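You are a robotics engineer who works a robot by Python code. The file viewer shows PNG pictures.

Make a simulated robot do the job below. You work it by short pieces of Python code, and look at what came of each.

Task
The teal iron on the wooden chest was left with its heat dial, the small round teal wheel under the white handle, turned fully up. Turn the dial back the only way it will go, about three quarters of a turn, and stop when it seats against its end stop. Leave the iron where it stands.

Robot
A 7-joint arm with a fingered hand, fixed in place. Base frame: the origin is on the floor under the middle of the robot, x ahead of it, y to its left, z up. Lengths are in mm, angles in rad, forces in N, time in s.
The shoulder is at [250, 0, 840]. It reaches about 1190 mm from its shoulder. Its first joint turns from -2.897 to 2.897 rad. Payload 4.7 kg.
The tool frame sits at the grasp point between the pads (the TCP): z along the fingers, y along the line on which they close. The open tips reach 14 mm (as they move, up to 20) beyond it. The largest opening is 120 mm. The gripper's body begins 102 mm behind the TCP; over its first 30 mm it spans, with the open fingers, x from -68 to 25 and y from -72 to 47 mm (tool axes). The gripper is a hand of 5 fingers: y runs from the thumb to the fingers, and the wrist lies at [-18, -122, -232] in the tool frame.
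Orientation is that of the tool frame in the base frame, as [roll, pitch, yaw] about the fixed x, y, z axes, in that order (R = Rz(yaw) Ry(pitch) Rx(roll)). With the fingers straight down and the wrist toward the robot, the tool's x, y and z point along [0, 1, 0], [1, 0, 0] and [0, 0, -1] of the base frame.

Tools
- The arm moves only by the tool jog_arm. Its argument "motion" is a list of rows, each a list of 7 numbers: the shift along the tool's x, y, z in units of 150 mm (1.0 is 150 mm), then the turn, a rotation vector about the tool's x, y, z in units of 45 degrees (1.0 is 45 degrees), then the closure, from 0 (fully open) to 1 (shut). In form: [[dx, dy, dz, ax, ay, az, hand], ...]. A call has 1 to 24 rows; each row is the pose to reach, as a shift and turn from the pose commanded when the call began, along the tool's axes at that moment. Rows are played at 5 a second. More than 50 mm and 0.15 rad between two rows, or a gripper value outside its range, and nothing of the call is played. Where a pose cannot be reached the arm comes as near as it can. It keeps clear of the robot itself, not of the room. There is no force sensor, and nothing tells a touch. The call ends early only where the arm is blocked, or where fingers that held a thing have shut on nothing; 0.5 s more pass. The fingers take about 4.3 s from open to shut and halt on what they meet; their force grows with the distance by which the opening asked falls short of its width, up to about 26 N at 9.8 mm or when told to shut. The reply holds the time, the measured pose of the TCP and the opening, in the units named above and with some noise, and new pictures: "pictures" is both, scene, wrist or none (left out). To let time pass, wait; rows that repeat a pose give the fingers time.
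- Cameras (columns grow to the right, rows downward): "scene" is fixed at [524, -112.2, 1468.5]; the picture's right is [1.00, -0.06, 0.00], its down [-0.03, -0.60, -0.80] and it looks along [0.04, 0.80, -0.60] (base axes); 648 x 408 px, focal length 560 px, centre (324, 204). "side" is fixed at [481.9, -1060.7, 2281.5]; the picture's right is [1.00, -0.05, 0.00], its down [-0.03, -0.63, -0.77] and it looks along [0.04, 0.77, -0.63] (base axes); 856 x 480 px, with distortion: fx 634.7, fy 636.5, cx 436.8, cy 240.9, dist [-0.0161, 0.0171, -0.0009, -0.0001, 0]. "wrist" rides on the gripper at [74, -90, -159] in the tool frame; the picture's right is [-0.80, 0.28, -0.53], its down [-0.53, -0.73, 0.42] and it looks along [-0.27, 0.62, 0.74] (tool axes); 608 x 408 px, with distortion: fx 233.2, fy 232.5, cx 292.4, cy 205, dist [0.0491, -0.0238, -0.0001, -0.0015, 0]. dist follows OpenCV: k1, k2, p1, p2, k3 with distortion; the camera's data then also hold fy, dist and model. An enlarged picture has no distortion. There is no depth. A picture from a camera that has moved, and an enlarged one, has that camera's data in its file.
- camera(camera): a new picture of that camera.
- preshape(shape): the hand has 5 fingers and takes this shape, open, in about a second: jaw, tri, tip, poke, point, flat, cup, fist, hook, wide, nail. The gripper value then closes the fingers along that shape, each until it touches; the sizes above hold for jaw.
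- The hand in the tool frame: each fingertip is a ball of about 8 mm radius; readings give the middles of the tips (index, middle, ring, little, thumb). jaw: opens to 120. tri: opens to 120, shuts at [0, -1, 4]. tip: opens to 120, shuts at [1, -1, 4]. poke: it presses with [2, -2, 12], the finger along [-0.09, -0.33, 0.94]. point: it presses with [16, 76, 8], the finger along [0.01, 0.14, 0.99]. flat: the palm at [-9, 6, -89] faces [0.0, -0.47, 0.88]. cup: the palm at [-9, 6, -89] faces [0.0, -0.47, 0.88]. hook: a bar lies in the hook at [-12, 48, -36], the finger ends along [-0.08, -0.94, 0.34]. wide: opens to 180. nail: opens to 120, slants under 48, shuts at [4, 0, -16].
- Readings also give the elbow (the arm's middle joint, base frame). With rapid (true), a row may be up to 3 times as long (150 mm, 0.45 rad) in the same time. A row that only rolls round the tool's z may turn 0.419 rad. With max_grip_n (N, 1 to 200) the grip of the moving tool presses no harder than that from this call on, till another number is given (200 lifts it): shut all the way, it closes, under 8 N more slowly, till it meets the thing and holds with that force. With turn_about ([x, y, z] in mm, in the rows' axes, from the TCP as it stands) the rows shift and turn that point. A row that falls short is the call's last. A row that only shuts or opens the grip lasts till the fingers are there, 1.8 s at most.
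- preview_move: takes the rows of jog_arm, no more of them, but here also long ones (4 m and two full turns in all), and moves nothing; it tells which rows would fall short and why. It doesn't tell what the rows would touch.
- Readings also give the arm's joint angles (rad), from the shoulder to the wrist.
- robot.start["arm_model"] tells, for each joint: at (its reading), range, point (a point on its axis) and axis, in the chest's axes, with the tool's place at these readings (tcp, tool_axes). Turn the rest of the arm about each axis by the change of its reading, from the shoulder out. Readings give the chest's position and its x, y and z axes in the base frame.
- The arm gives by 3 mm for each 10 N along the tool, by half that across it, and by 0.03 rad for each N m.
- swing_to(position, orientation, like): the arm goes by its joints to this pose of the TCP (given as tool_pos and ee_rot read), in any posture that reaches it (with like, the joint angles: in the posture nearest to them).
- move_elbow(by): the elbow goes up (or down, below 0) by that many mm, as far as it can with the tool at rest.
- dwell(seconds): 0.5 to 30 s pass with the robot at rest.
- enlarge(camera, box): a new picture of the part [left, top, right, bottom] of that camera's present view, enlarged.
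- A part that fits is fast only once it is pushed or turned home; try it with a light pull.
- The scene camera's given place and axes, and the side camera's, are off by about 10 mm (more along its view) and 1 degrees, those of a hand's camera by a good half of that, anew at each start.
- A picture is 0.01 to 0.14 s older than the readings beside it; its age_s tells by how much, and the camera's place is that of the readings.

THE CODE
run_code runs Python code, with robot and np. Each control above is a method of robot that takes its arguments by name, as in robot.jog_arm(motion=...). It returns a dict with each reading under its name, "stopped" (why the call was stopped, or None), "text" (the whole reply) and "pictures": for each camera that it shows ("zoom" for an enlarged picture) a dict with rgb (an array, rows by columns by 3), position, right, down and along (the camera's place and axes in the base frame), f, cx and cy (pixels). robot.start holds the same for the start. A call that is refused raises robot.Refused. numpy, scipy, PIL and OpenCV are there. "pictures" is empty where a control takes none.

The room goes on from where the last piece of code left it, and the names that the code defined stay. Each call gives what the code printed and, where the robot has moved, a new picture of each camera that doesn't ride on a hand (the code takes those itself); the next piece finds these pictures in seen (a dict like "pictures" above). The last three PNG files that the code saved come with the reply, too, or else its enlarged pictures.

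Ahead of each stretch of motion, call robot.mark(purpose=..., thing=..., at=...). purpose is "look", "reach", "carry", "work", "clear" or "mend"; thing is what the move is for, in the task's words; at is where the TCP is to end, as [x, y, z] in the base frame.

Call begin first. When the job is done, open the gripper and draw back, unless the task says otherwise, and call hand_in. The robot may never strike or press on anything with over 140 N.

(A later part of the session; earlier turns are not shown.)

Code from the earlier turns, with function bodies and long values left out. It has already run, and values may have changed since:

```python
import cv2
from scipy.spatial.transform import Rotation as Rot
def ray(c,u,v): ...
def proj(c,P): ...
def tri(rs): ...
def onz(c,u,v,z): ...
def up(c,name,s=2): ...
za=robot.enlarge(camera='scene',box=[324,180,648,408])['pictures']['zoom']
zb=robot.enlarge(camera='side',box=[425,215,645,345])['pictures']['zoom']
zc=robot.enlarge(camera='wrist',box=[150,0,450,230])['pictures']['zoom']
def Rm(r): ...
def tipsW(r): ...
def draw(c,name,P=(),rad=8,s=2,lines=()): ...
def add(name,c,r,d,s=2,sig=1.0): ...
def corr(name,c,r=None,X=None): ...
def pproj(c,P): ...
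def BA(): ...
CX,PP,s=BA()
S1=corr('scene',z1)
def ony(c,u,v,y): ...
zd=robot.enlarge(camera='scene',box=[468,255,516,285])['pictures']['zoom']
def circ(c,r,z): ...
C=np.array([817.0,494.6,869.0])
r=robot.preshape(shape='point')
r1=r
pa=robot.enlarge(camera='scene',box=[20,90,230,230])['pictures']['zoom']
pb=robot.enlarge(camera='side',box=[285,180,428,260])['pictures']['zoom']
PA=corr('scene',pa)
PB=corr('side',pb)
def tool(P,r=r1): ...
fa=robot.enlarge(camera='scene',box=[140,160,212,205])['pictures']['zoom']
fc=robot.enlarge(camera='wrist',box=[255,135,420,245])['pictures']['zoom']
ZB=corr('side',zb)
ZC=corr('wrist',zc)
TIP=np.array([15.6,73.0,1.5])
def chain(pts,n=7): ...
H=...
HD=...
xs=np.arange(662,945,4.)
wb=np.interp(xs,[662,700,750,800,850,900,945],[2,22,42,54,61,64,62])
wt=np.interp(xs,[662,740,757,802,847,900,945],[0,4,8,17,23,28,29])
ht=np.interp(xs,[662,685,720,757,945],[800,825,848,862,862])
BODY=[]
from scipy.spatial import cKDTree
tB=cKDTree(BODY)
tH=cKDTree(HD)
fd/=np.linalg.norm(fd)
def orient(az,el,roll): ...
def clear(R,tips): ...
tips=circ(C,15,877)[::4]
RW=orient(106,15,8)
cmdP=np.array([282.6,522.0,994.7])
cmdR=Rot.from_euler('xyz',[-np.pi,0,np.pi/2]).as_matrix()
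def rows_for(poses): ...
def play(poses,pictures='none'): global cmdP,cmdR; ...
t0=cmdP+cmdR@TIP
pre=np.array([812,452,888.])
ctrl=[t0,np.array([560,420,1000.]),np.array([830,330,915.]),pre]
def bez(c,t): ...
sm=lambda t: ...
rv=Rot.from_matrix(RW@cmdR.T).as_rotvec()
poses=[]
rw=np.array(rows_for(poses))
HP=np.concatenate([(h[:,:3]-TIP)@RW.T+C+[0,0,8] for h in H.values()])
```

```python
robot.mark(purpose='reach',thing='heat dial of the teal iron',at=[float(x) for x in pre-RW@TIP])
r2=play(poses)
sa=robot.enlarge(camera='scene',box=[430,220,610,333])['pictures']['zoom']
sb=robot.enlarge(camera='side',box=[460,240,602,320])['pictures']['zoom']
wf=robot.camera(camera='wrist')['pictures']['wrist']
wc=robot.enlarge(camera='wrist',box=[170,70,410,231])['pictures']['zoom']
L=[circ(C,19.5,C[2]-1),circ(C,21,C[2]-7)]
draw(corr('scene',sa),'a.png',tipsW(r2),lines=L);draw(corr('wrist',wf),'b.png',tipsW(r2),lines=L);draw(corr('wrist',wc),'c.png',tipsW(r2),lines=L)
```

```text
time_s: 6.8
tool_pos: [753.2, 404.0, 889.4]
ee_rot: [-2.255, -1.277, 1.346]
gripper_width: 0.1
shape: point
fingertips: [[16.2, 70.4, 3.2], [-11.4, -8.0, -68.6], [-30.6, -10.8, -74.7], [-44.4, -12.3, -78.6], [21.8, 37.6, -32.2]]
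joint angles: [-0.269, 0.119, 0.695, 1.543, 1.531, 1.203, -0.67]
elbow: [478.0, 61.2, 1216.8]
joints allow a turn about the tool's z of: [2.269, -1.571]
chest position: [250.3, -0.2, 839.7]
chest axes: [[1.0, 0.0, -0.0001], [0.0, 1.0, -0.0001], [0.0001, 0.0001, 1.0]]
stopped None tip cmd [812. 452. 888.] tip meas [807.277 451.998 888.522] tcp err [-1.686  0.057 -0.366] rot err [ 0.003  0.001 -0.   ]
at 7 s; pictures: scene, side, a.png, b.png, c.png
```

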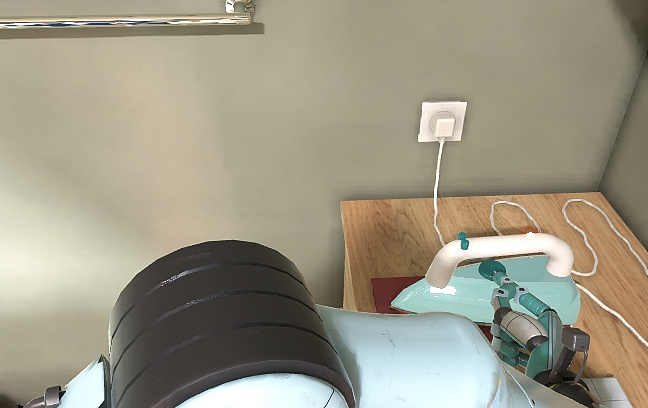

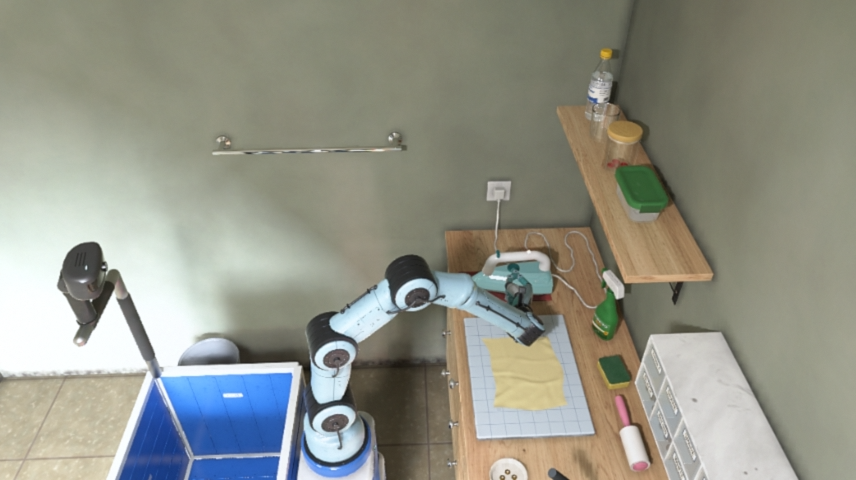

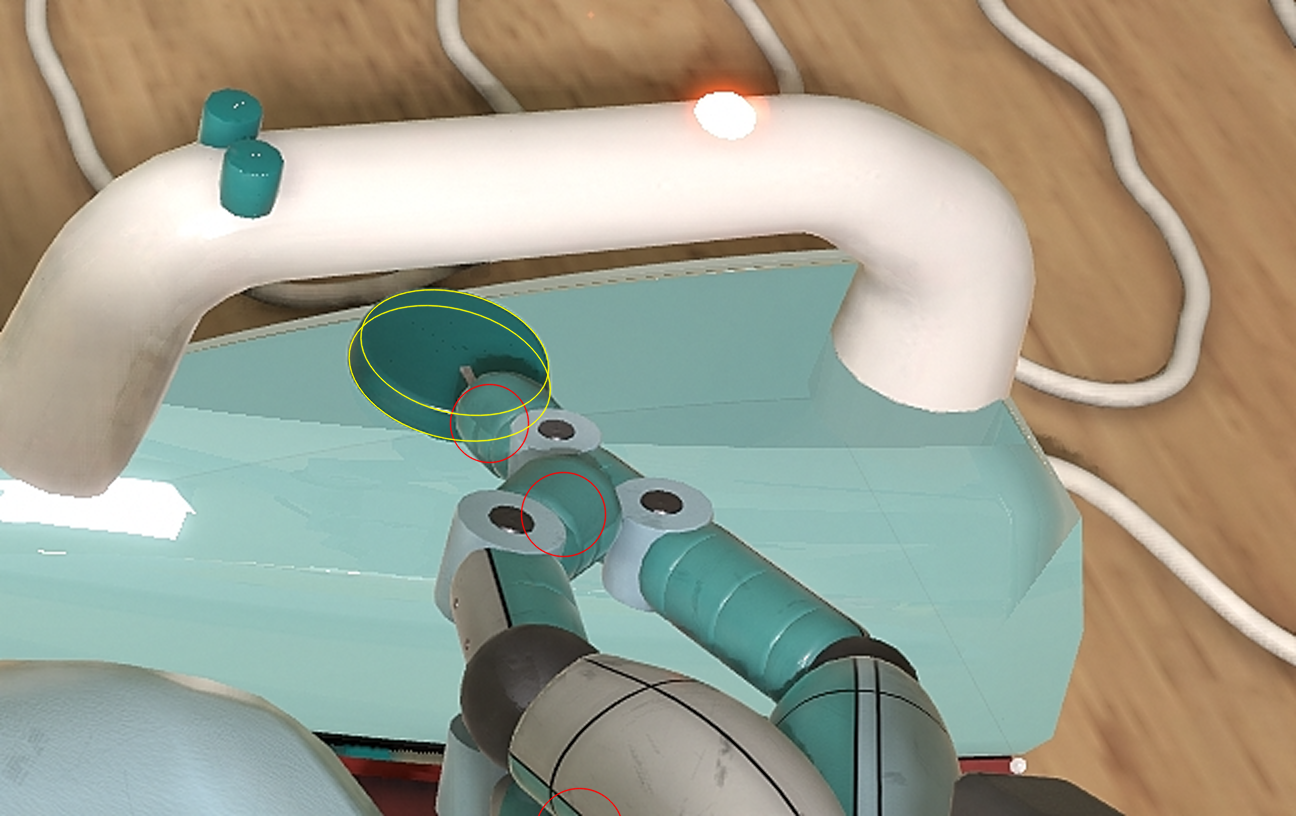

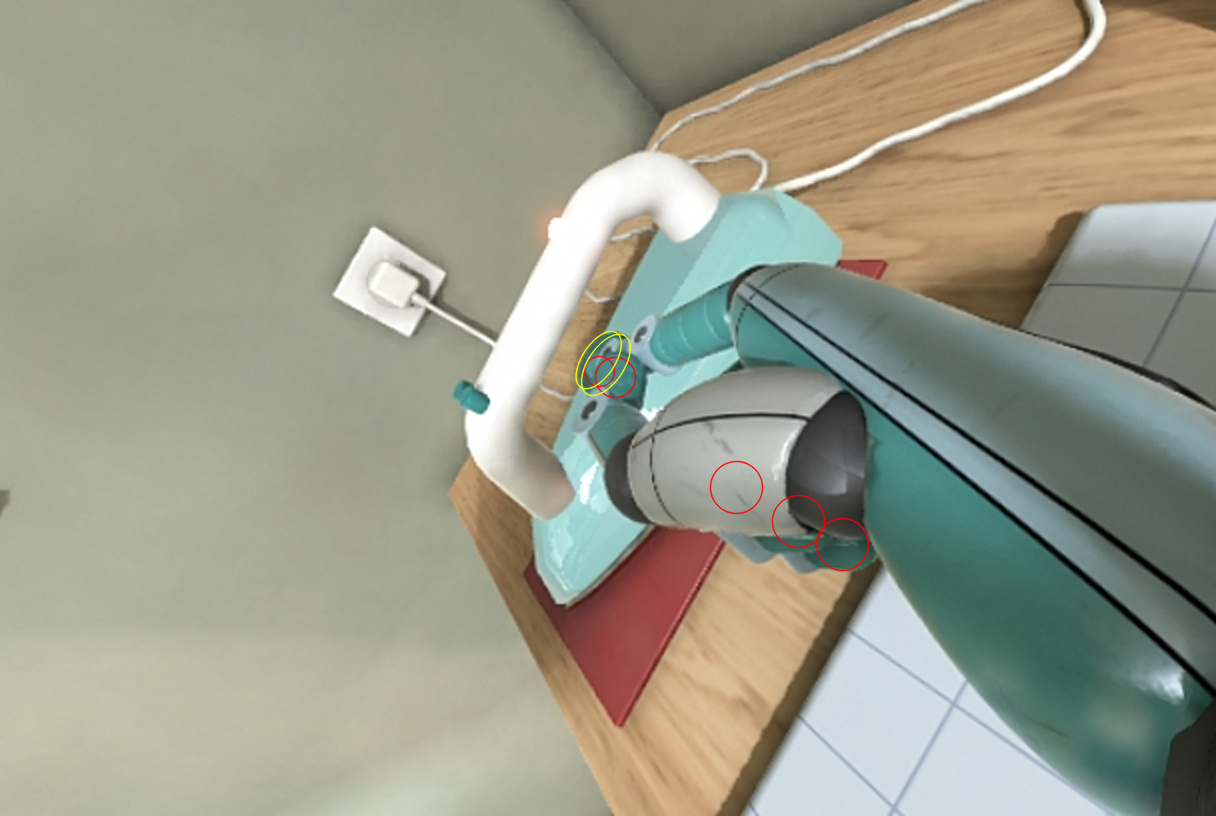

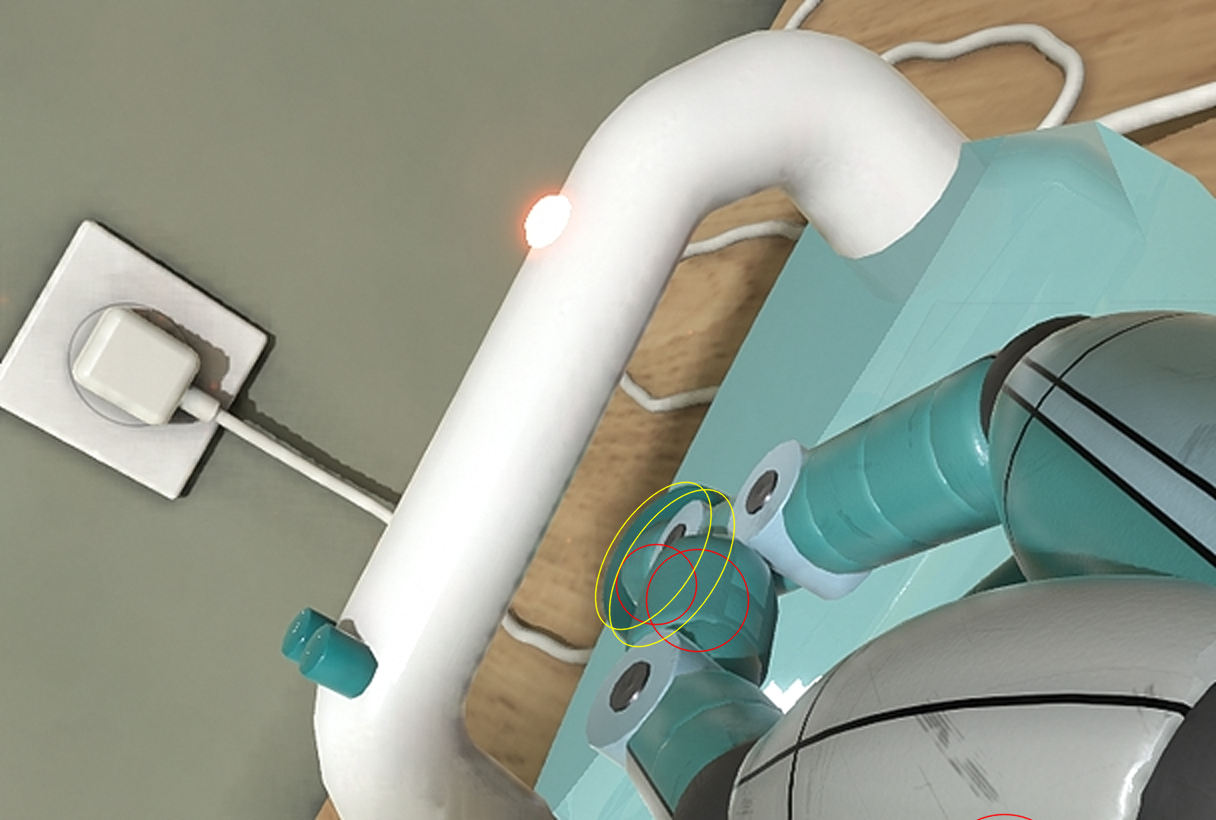

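```python
add('wrist',wc,r2,dict(b2=(295,631),b1=(316,649),lamp=(547,221),iP=(762,491),iD=(677,536),tI=(629,684)))
add('scene',sa,None,dict(iP=(661,502),iD=(556,429),tI=(511,519)))
wu=robot.enlarge(camera='wrist',box=[210,240,410,374])['pictures']['zoom']
wv=robot.enlarge(camera='wrist',box=[300,30,500,164])['pictures']['zoom']
draw(corr('wrist',wu),'a.png',[PP[k] for k in('tip','mFL','mBL','cBL')],rad=1.5)
draw(corr('wrist',wv),'b.png',[PP[k] for k in('mFR','cBR')],rad=1.5)
draw(corr('side',sb),'c.png',tipsW(r2)[[0,4]],s=1.5)
```

```text
at 7 s; pictures: a.png, b.png, c.png
```

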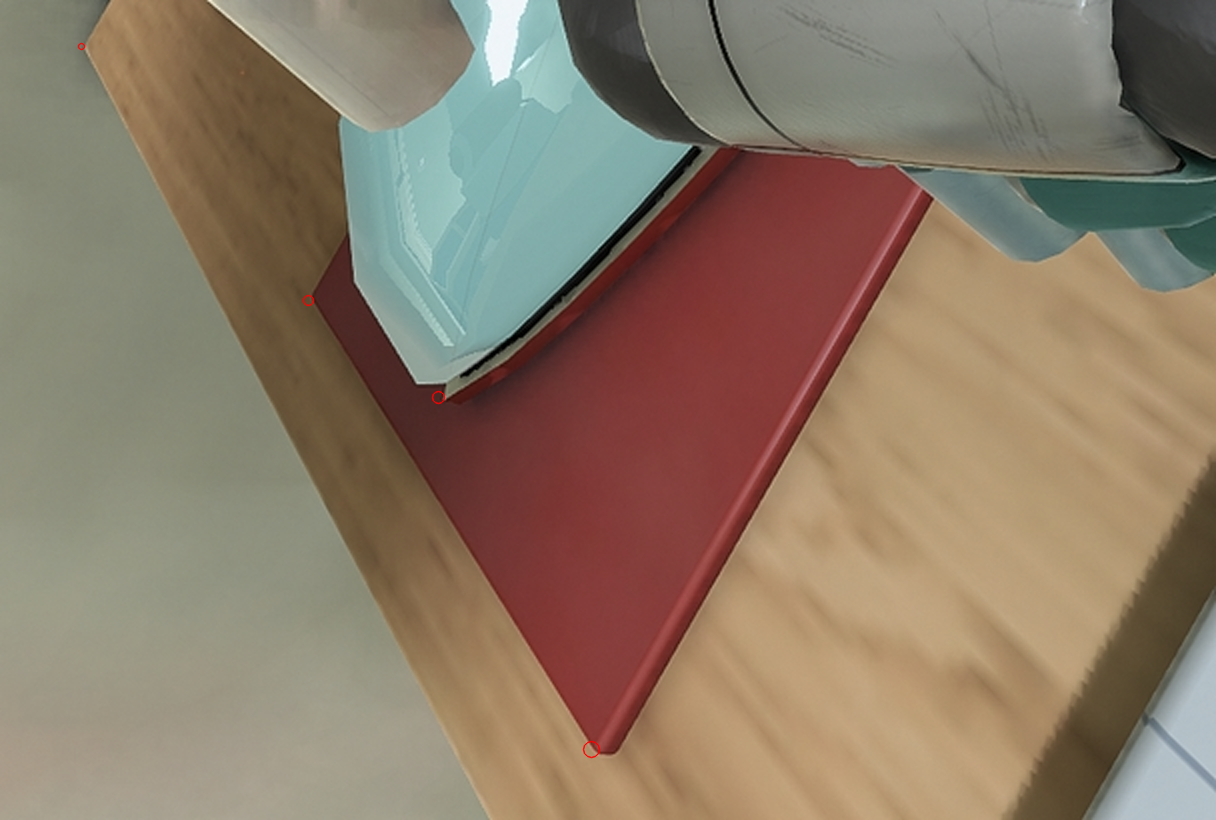

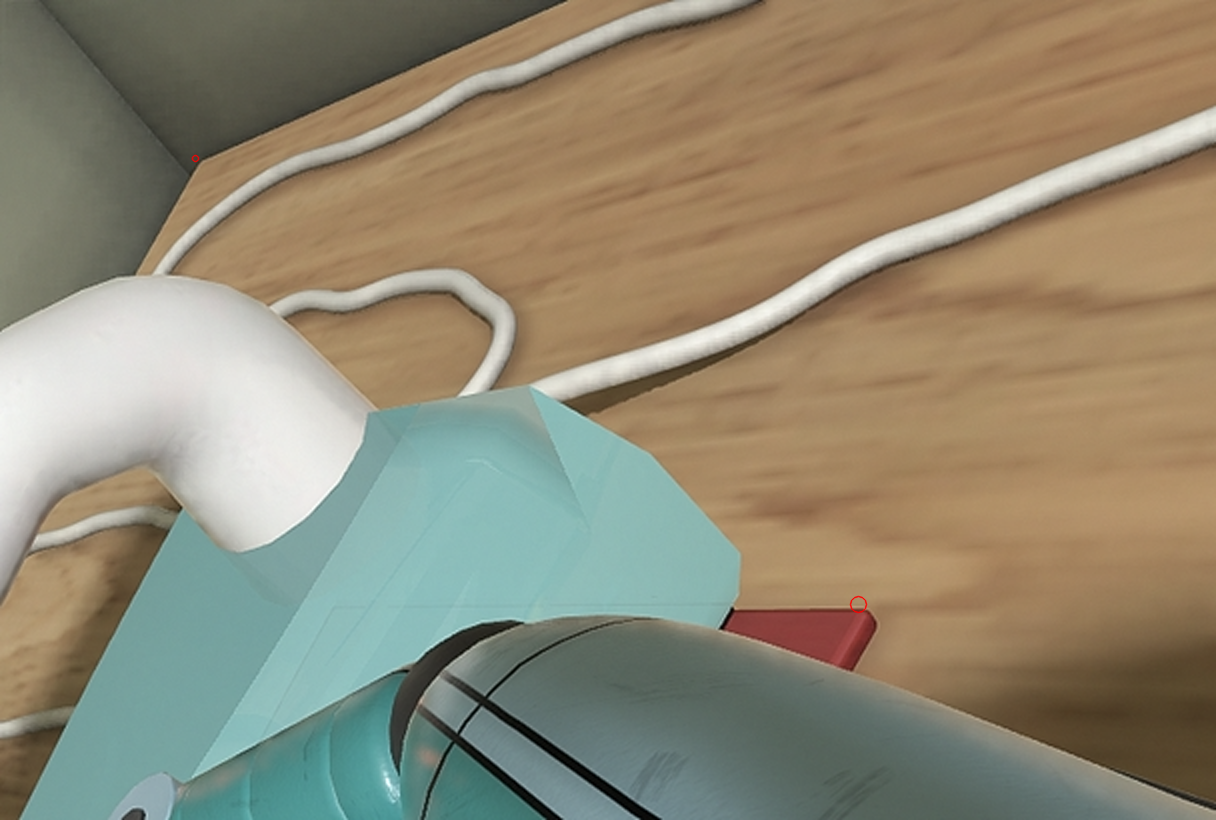

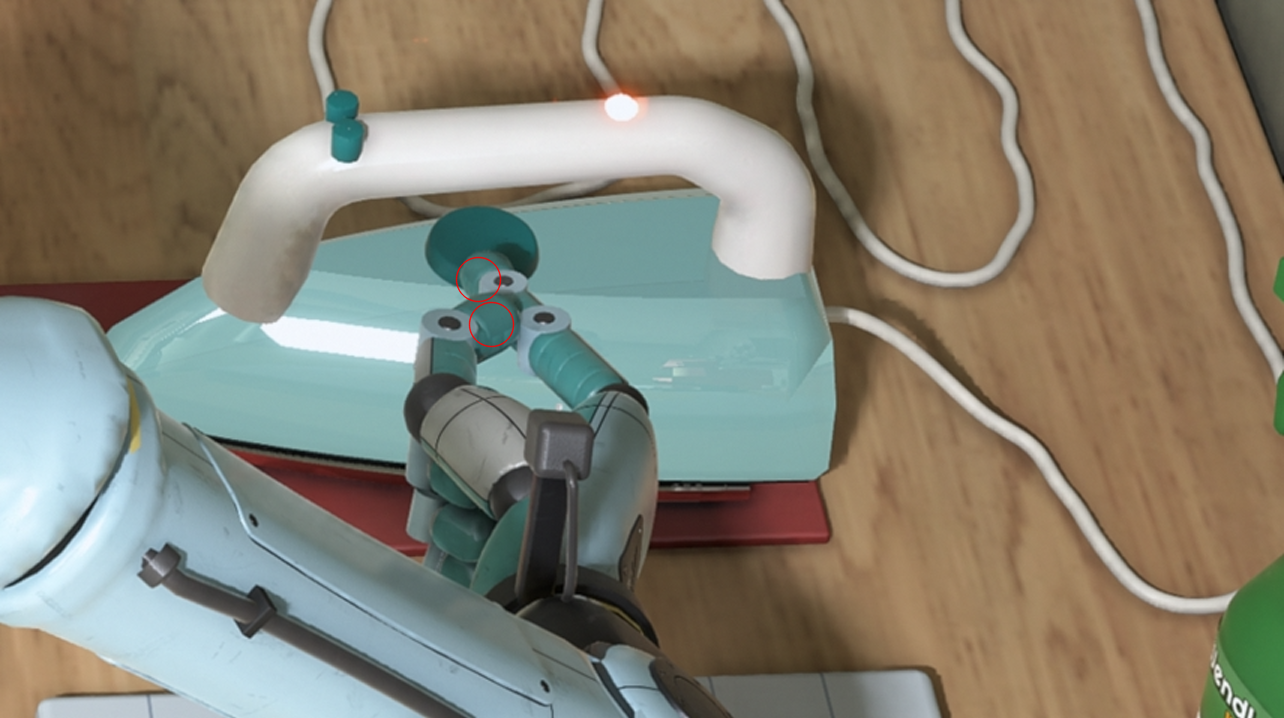

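```python
add('wrist',wu,r2,dict(cBL=(86,51),mBL=(313,298),tip=(444,400),mFL=(598,751)),sig=1.5)
add('wrist',wv,r2,dict(cBR=(200,161),mFR=(864,609)),sig=1.5)
add('side',sb,None,dict(iP=(545,318),iD=(504,281),tI=(449,322)),s=1.5)
CX,PP,s=BA();print(CX,s.cost)
for k in ['b1','b2','lamp','tip','mi','mo','cBL','mFL','mBL']:print(k,PP[k])
for k in ['iP','iD','tI']:print(k,PP[k],tool(PP[k],r2))
yI=np.mean([(PP['b1'][1]+PP['b2'][1])/2,PP['lamp'][1],PP['tip'][1]])
SD=corr('scene',zd);C2=ony(SD,679/2,360/2,yI);print('C',C2)
SA=corr('scene',sa);WC=corr('wrist',wc)
P,e=tri([ray(SA,504/2,417/2),ray(WC,665/2,575/2)]);print('pad',P,tool(P,r2),e)
L=[circ(C2,19.5,C2[2]-1),circ(C2,21,C2[2]-7)]
wd=robot.enlarge(camera='wrist',box=[255,150,357,218])['pictures']['zoom']
draw(SA,'a.png',[P,tipsW(r2)[0]],lines=L,rad=9.5);draw(corr('wrist',wd),'c.png',[P,tipsW(r2)[0]],lines=L,rad=9.5)
```

```text
{'scene': array([-4.808, 12.796, -3.275,  0.007,  0.004,  0.001]), 'side': array([ 6.064,  4.327,  7.256, -0.004,  0.002, -0.002]), 'wrist': array([-1.69 , -0.205,  0.005, -0.01 ,  0.001, -0.007])} 13.569736934531722
b1 [761.871 487.425 930.55 ]
b2 [761.58  503.872 930.828]
lamp [862.462 496.294 929.959]
tip [661.879 495.505 791.433]
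mi [817.657 489.51  867.608]
mo [816.612 475.359 869.674]
cBL [609.641 805.453 777.219]
mFL [642.325 421.093 783.326]
mBL [641.628 569.568 782.915]
iP [823.601 409.575 907.418] [ 23.364  54.22  -42.736]
iD [814.382 438.45  899.268] [ 23.12   65.654 -13.507]
tI [786.748 393.763 921.157] [ 29.671  13.131 -34.437]
C [817.435 495.816 867.163]
pad [809.275 451.013 890.17 ] [17.628 71.019  0.907] [0.43966257399186276, 0.4396625739916623]
at 7 s; pictures: a.png, c.png
```

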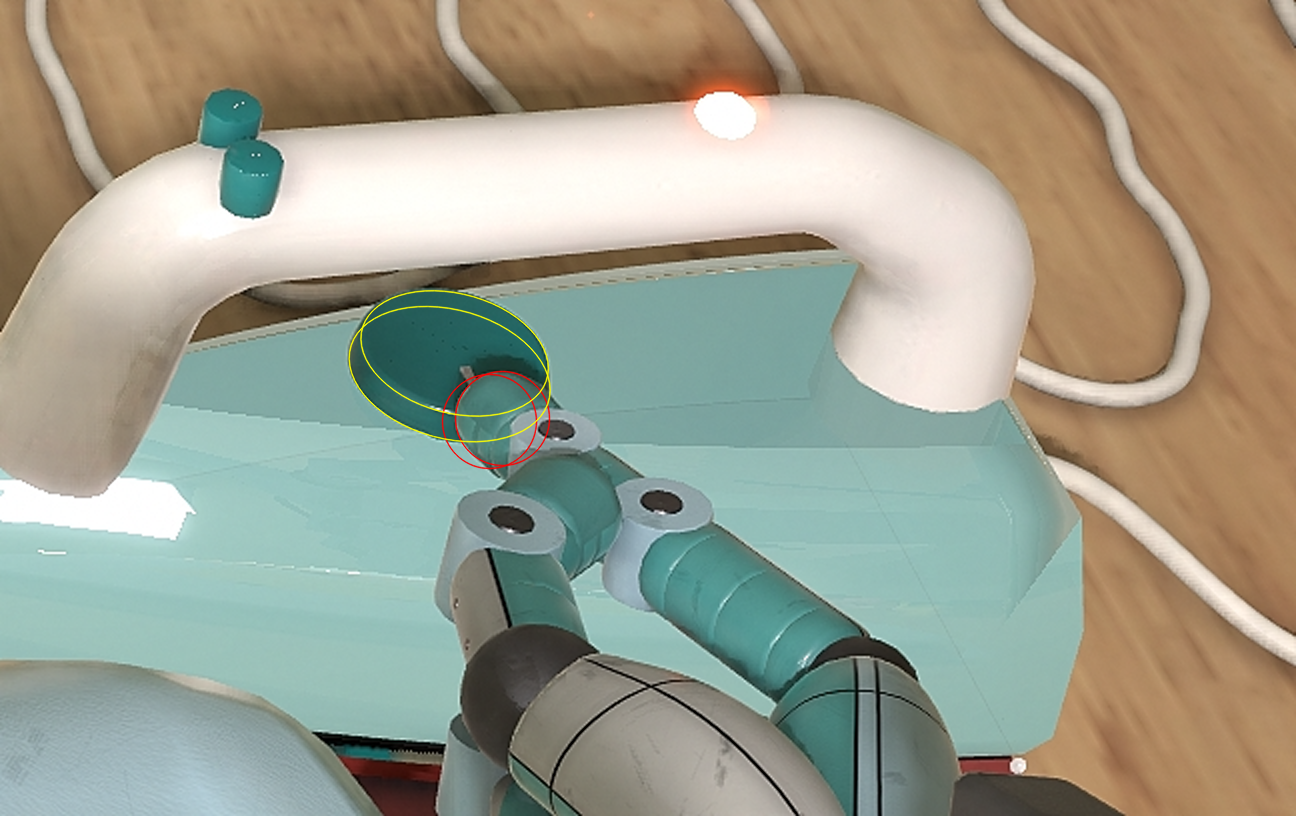

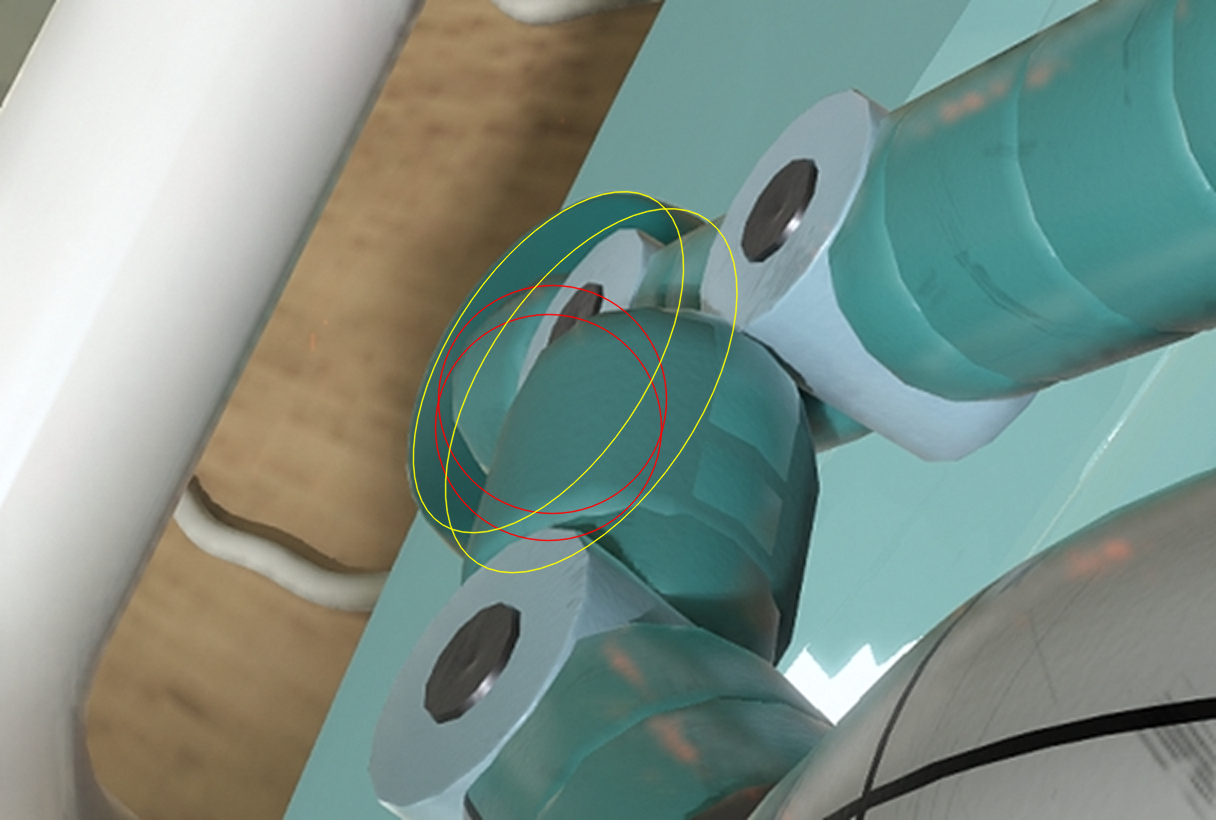

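```python
C=C2.copy();OFF=np.array([-2.3,-1.2,0.4]) # pad centre minus commanded tip
RAD=14.5
def onDial(a,z,rad=None):
    a=np.radians(a);rad=RAD if rad is None else rad
    return np.array([C[0]+rad*np.cos(a),C[1]+rad*np.sin(a),z])-OFF
end=onDial(140,873.8)
ctrl=[pre,np.array([810,480,880.]),end+[0,0,7.5],end+[0,0,5],end]
poses=[(bez(ctrl,t),RW) for t in [0.05,0.15,0.28,0.42,0.56,0.7,0.82,0.92,1.0]]
for p,_ in poses:print(p+OFF)
robot.mark(purpose='reach',thing='heat dial of the teal iron',at=[float(x) for x in end-RW@TIP])
r3=play(poses)
def look(r):
    global sa,wd,sb
    sa=corr('scene',robot.enlarge(camera='scene',box=[440,240,548,308])['pictures']['zoom'])
    wd=corr('wrist',robot.enlarge(camera='wrist',box=[235,135,385,236])['pictures']['zoom'])
    L=[circ(C,19.5,C[2]-1)]
    draw(sa,'a.png',[tipsW(r)[0]],lines=L,rad=1);draw(wd,'c.png',[tipsW(r)[0]],lines=L,rad=1)
look(r3)
```

```text
[809.31  456.363 886.927]
[808.594 467.068 884.642]
[807.807 479.524 882.628]
[807.159 490.354 881.145]
[806.716 498.074 879.884]
[806.458 502.705 878.46 ]
[806.357 504.575 876.907]
[806.33  505.084 875.303]
[806.327 505.136 873.8  ]
time_s: 9.1
tool_pos: [752.5, 458.3, 876.6]
ee_rot: [-2.26, -1.279, 1.352]
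gripper_width: 0.1
shape: point
fingertips: [[16.2, 70.4, 3.2], [-11.4, -8.0, -68.6], [-30.6, -10.8, -74.7], [-44.4, -12.3, -78.6], [21.8, 37.6, -32.2]]
joint angles: [-0.358, 0.162, 0.7, 1.499, 1.599, 1.14, -0.681]
elbow: [486.9, 90.3, 1205.8]
joints allow a turn about the tool's z of: [2.269, -1.571]
chest position: [250.3, -0.2, 839.7]
chest axes: [[1.0, 0.0, -0.0001], [0.0, 1.0, -0.0001], [0.0001, 0.0001, 1.0]]
stopped None tip cmd [808.627 506.336 873.4  ] tip meas [806.52  506.365 875.9  ] tcp err [0.987 0.021 1.434] rot err [ 0.004 -0.     0.001]
at 9 s; pictures: scene, side, a.png, c.png
```

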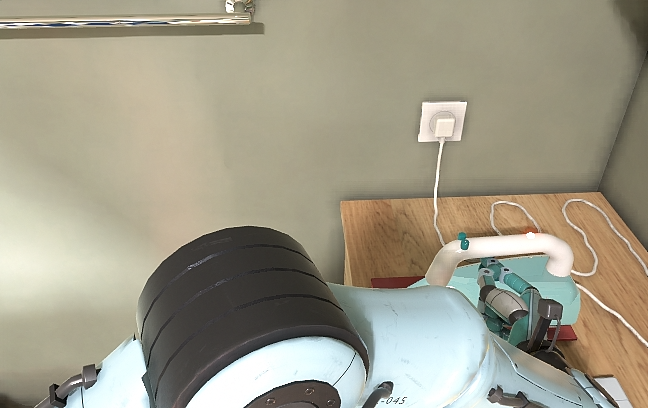

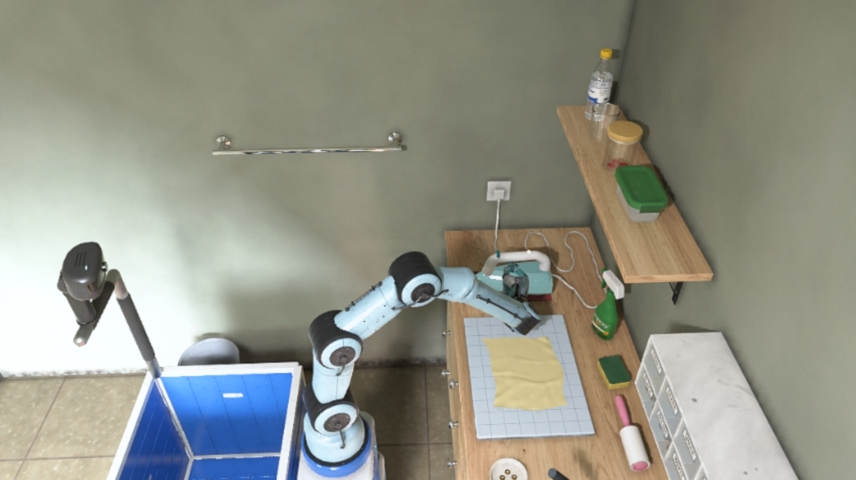

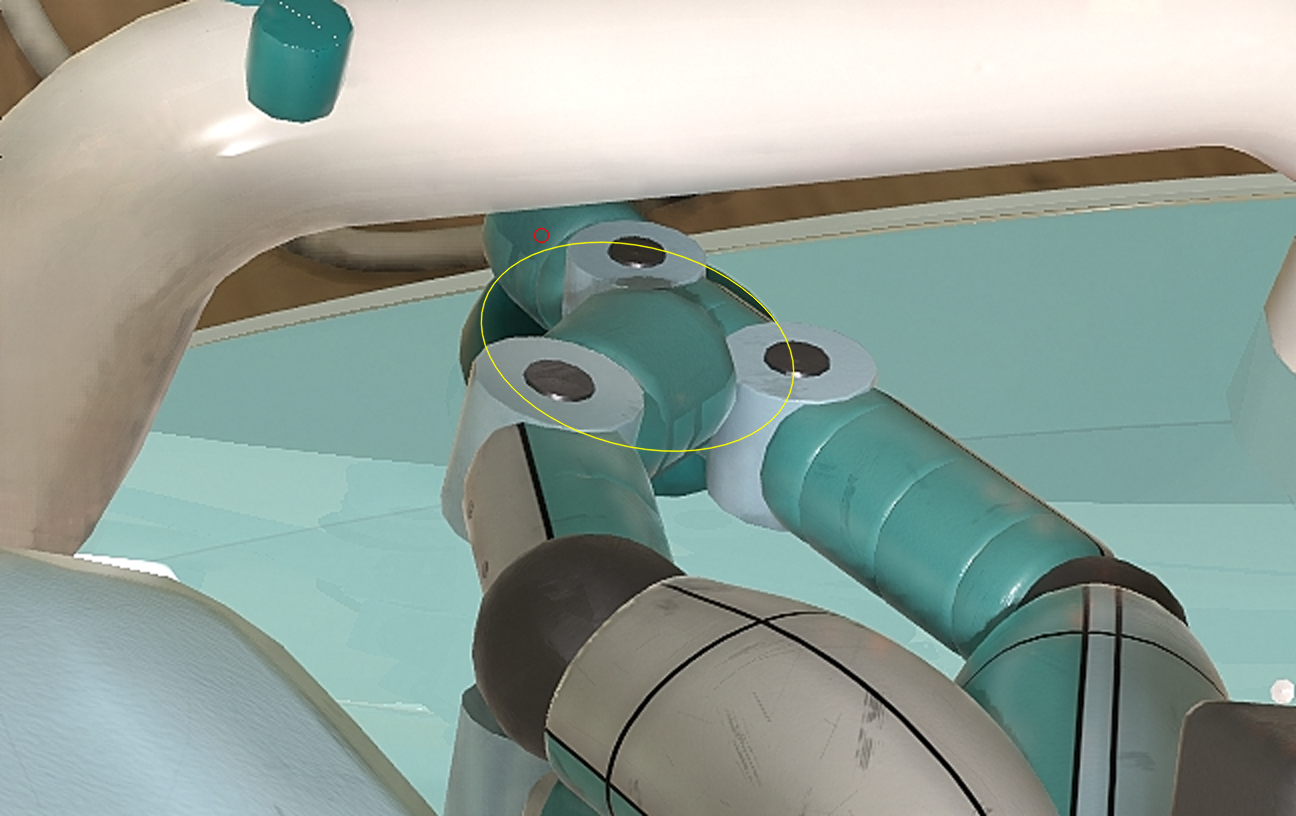

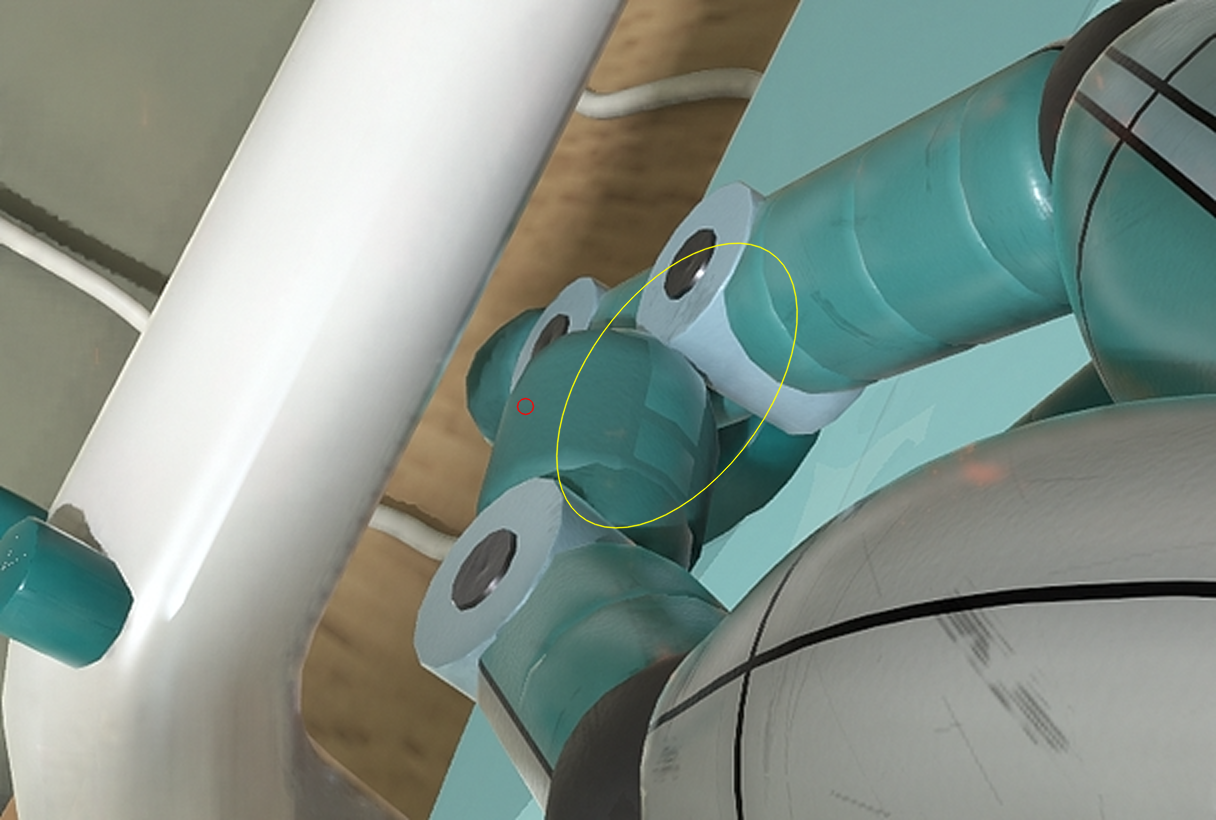

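```python
def blob(c,u,v,w=22):
    g=cv2.cvtColor(c['rgb'],cv2.COLOR_RGB2GRAY).astype(np.float32)
    return g[int(v-w):int(v+w+1),int(u-w):int(u+w+1)]
def track(c0,c1,u,v,w=14,sr=20,u1=None,v1=None):
    u,v=int(round(u)),int(round(v));u1=u if u1 is None else int(round(u1));v1=v if v1 is None else int(round(v1))
    m=cv2.matchTemplate(blob(c1,u1,v1,w+sr),blob(c0,u,v,w),cv2.TM_CCOEFF_NORMED)
    _,mx,_,(x,y)=cv2.minMaxLoc(m)
    f=lambda a,b,c:0.5*(a-c)/(a-2*b+c)
    try: return np.array([u1-u+x-sr+f(*m[y,x-1:x+2]),v1-v+y-sr+f(*m[y-1:y+2,x]),mx])
    except Exception: return np.array([np.nan,np.nan,mx])
def defl():
    w=robot.enlarge(camera='wrist',box=[170,70,410,231])['pictures']['zoom']
    print('PIP',track(wc,w,381,245),'DIP',track(wc,w,341,263,w=7),'thumb',track(wc,w,314,342),'px/mm',wc['f']/215)
    return w
w3=defl()
for k,a,b in [('iP',(797,358),(690,263)),('iD',(636,251),(550,338)),('tI',(559,380),(484,568))]:
    P,e=tri([ray(sa,a[0]/2,a[1]/2),ray(wd,b[0]/2,b[1]/2)]);print(k,P,P-PP[k],end-pre,e)
```

```text
PIP [-0.977  0.892  0.871] DIP [-1.26   0.682  0.924] thumb [0.051 0.134 0.875] px/mm 2.7804651162790694
iP [822.905 464.387 893.073] [ -0.696  54.812 -14.345] [ -3.373  54.336 -14.6  ] [0.09226809245115718, 0.09226809245078921]
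iD [812.929 492.46  885.861] [ -1.453  54.01  -13.407] [ -3.373  54.336 -14.6  ] [0.27273982033056704, 0.27273982033054217]
tI [786.104 448.326 906.526] [ -0.644  54.564 -14.631] [ -3.373  54.336 -14.6  ] [0.025816584009679695, 0.025816584009687348]
at 9 s; pictures: 041_zoom.png
```

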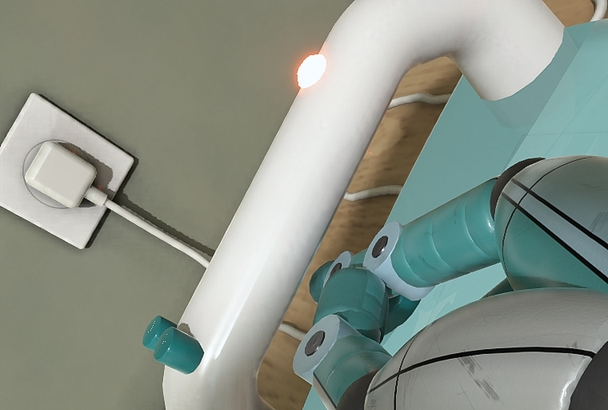

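```python
OFF=np.array([-1.7,-1.0,0.4]);ZP=872.3
poses=[(onDial(a,ZP),RW) for a in [141,148,160,174,188,202,216,228,235]]
robot.mark(purpose='work',thing='heat dial of the teal iron',at=[float(x) for x in poses[-1][0]-RW@TIP])
r4=play(poses);defl();look(r4)
```

```text
time_s: 11.5
tool_pos: [753.2, 436.8, 875.2]
ee_rot: [-2.274, -1.287, 1.365]
gripper_width: 114.4
shape: point
fingertips: [[16.0, 71.9, 1.7], [-11.4, -8.0, -68.6], [-30.6, -10.8, -74.7], [-44.4, -12.3, -78.6], [21.8, 37.6, -32.2]]
joint angles: [-0.321, 0.15, 0.707, 1.515, 1.581, 1.168, -0.696]
elbow: [484.4, 75.4, 1204.6]
joints allow a turn about the tool's z of: [2.269, -1.571]
chest position: [250.2, -0.2, 839.7]
chest axes: [[1.0, 0.0, 0.0], [0.0, 1.0, -0.0001], [0.0, 0.0001, 1.0]]
stopped None tip cmd [810.818 484.938 871.9  ] tip meas [809.335 484.521 874.896] tcp err [-0.504 -0.081  1.534] rot err [ 0.011 -0.006  0.001]
PIP [-11.655  -8.648   0.489] DIP [  nan   nan 0.699] thumb [0.102 0.113 0.927] px/mm 2.7804651162790694
at 11 s; pictures: scene, side, a.png, c.png
```

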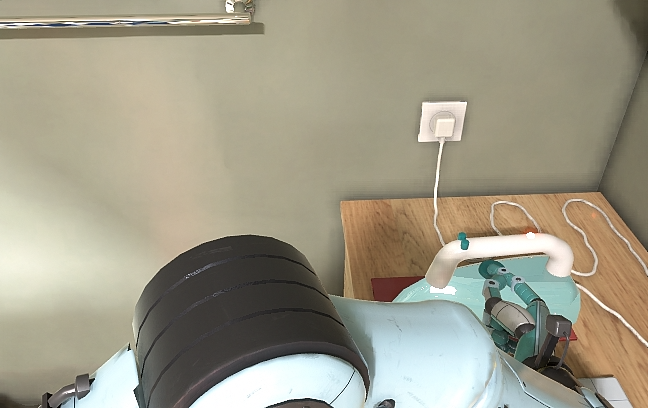

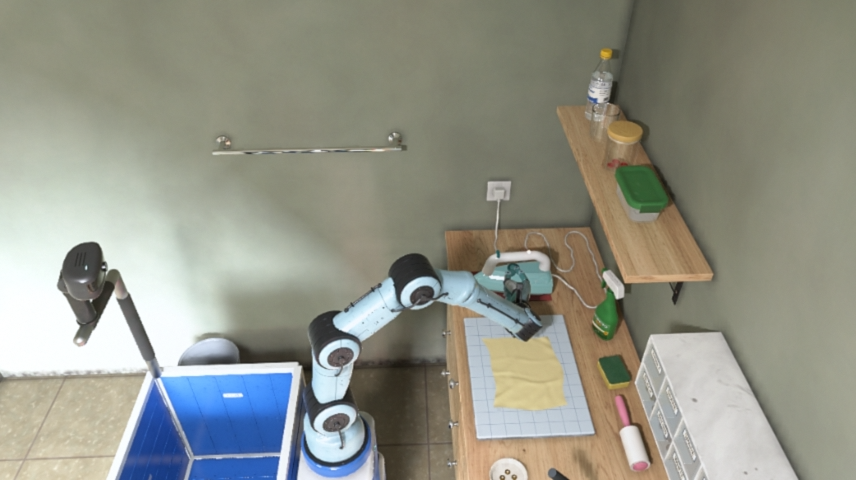

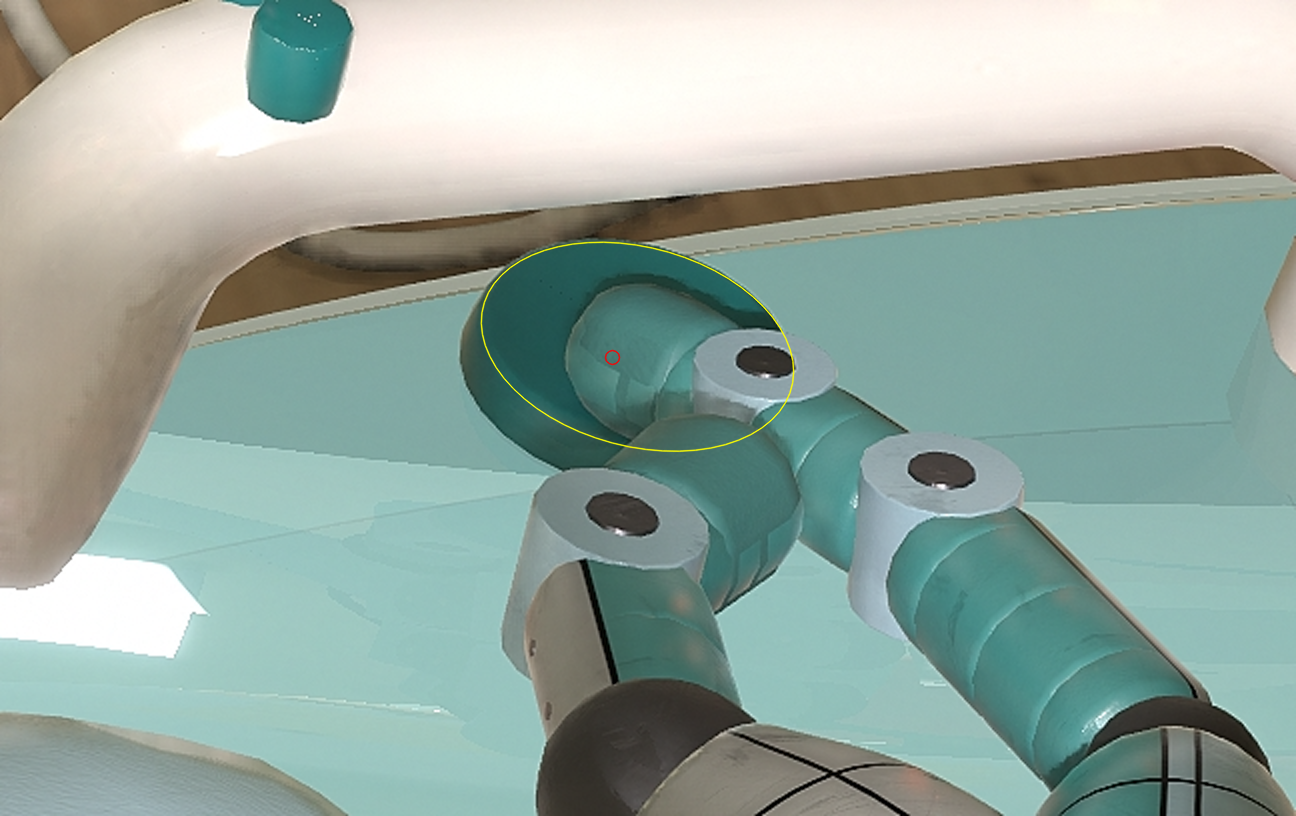

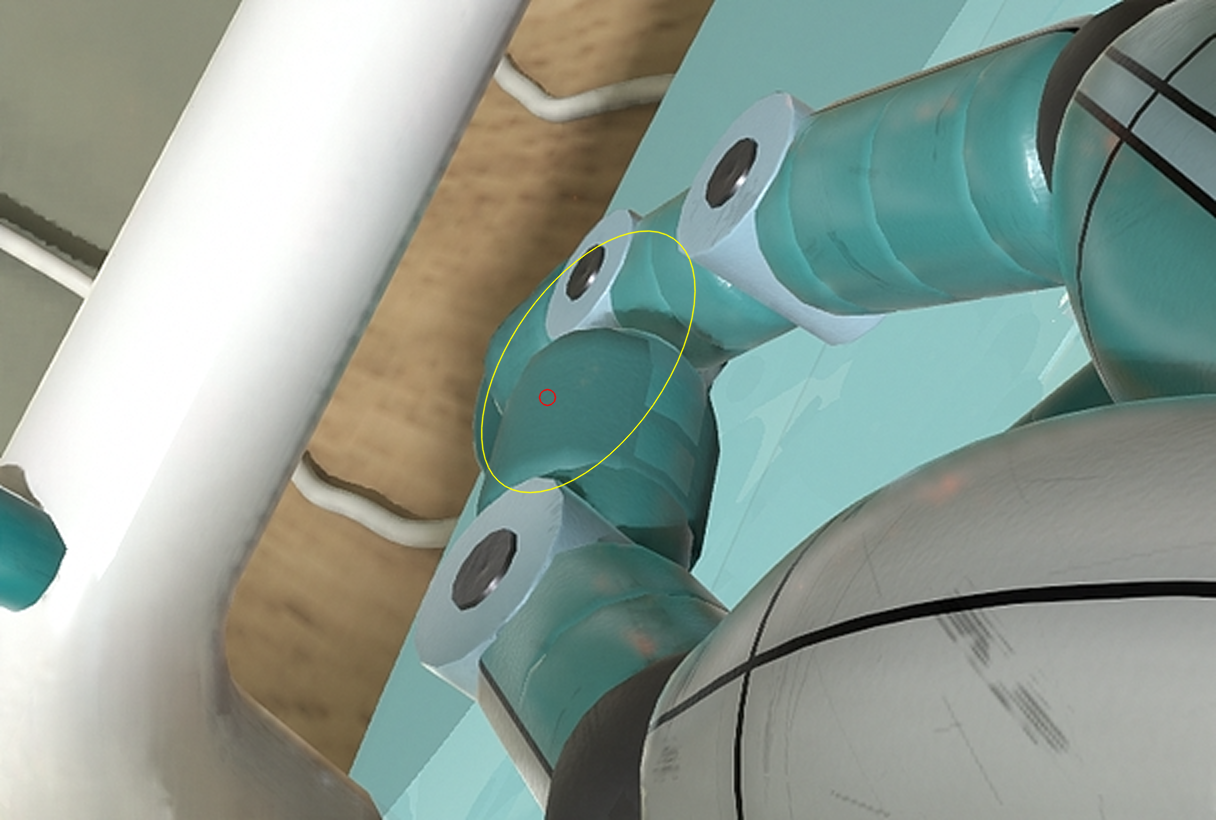

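```python
for k,a,b in [('iP',(941,470),(731,172)),('iD',(765,361),(585,271)),('tI',(622,513),(484,568))]:
    P,e=tri([ray(sa,a[0]/2,a[1]/2),ray(wd,b[0]/2,b[1]/2)]);print(k,P,tool(P,r4),e)
print(onz(sa,645/2,360/2,876)-C)
sb=corr('side',robot.enlarge(camera='side',box=[492,255,535,279])['pictures']['zoom'])
def spoke(a):
    a=np.radians(a);return np.array([C+[r*np.cos(a),r*np.sin(a),0.4] for r in(6.2,18)])
draw(sb,'a.png',s=1.5);draw(sb,'b.png',s=1.5,lines=[spoke(a) for a in(270,300,330,0,30)]);draw(sa,'c.png',lines=[spoke(a) for a in(270,300,330,0,30)])
```

```text
iP [832.739 441.804 895.623] [ 25.529  60.815 -49.177] [0.2949448207749784, 0.2949448207752436]
iD [821.654 469.386 888.094] [ 25.227  69.874 -19.882] [0.2720415550184071, 0.27204155501853655]
tI [786.424 424.761 907.979] [ 30.069  11.964 -35.721] [0.2879321292035024, 0.2879321292033467]
[ -4.721 -13.111   8.837]
at 11 s; pictures: a.png, b.png, c.png
```

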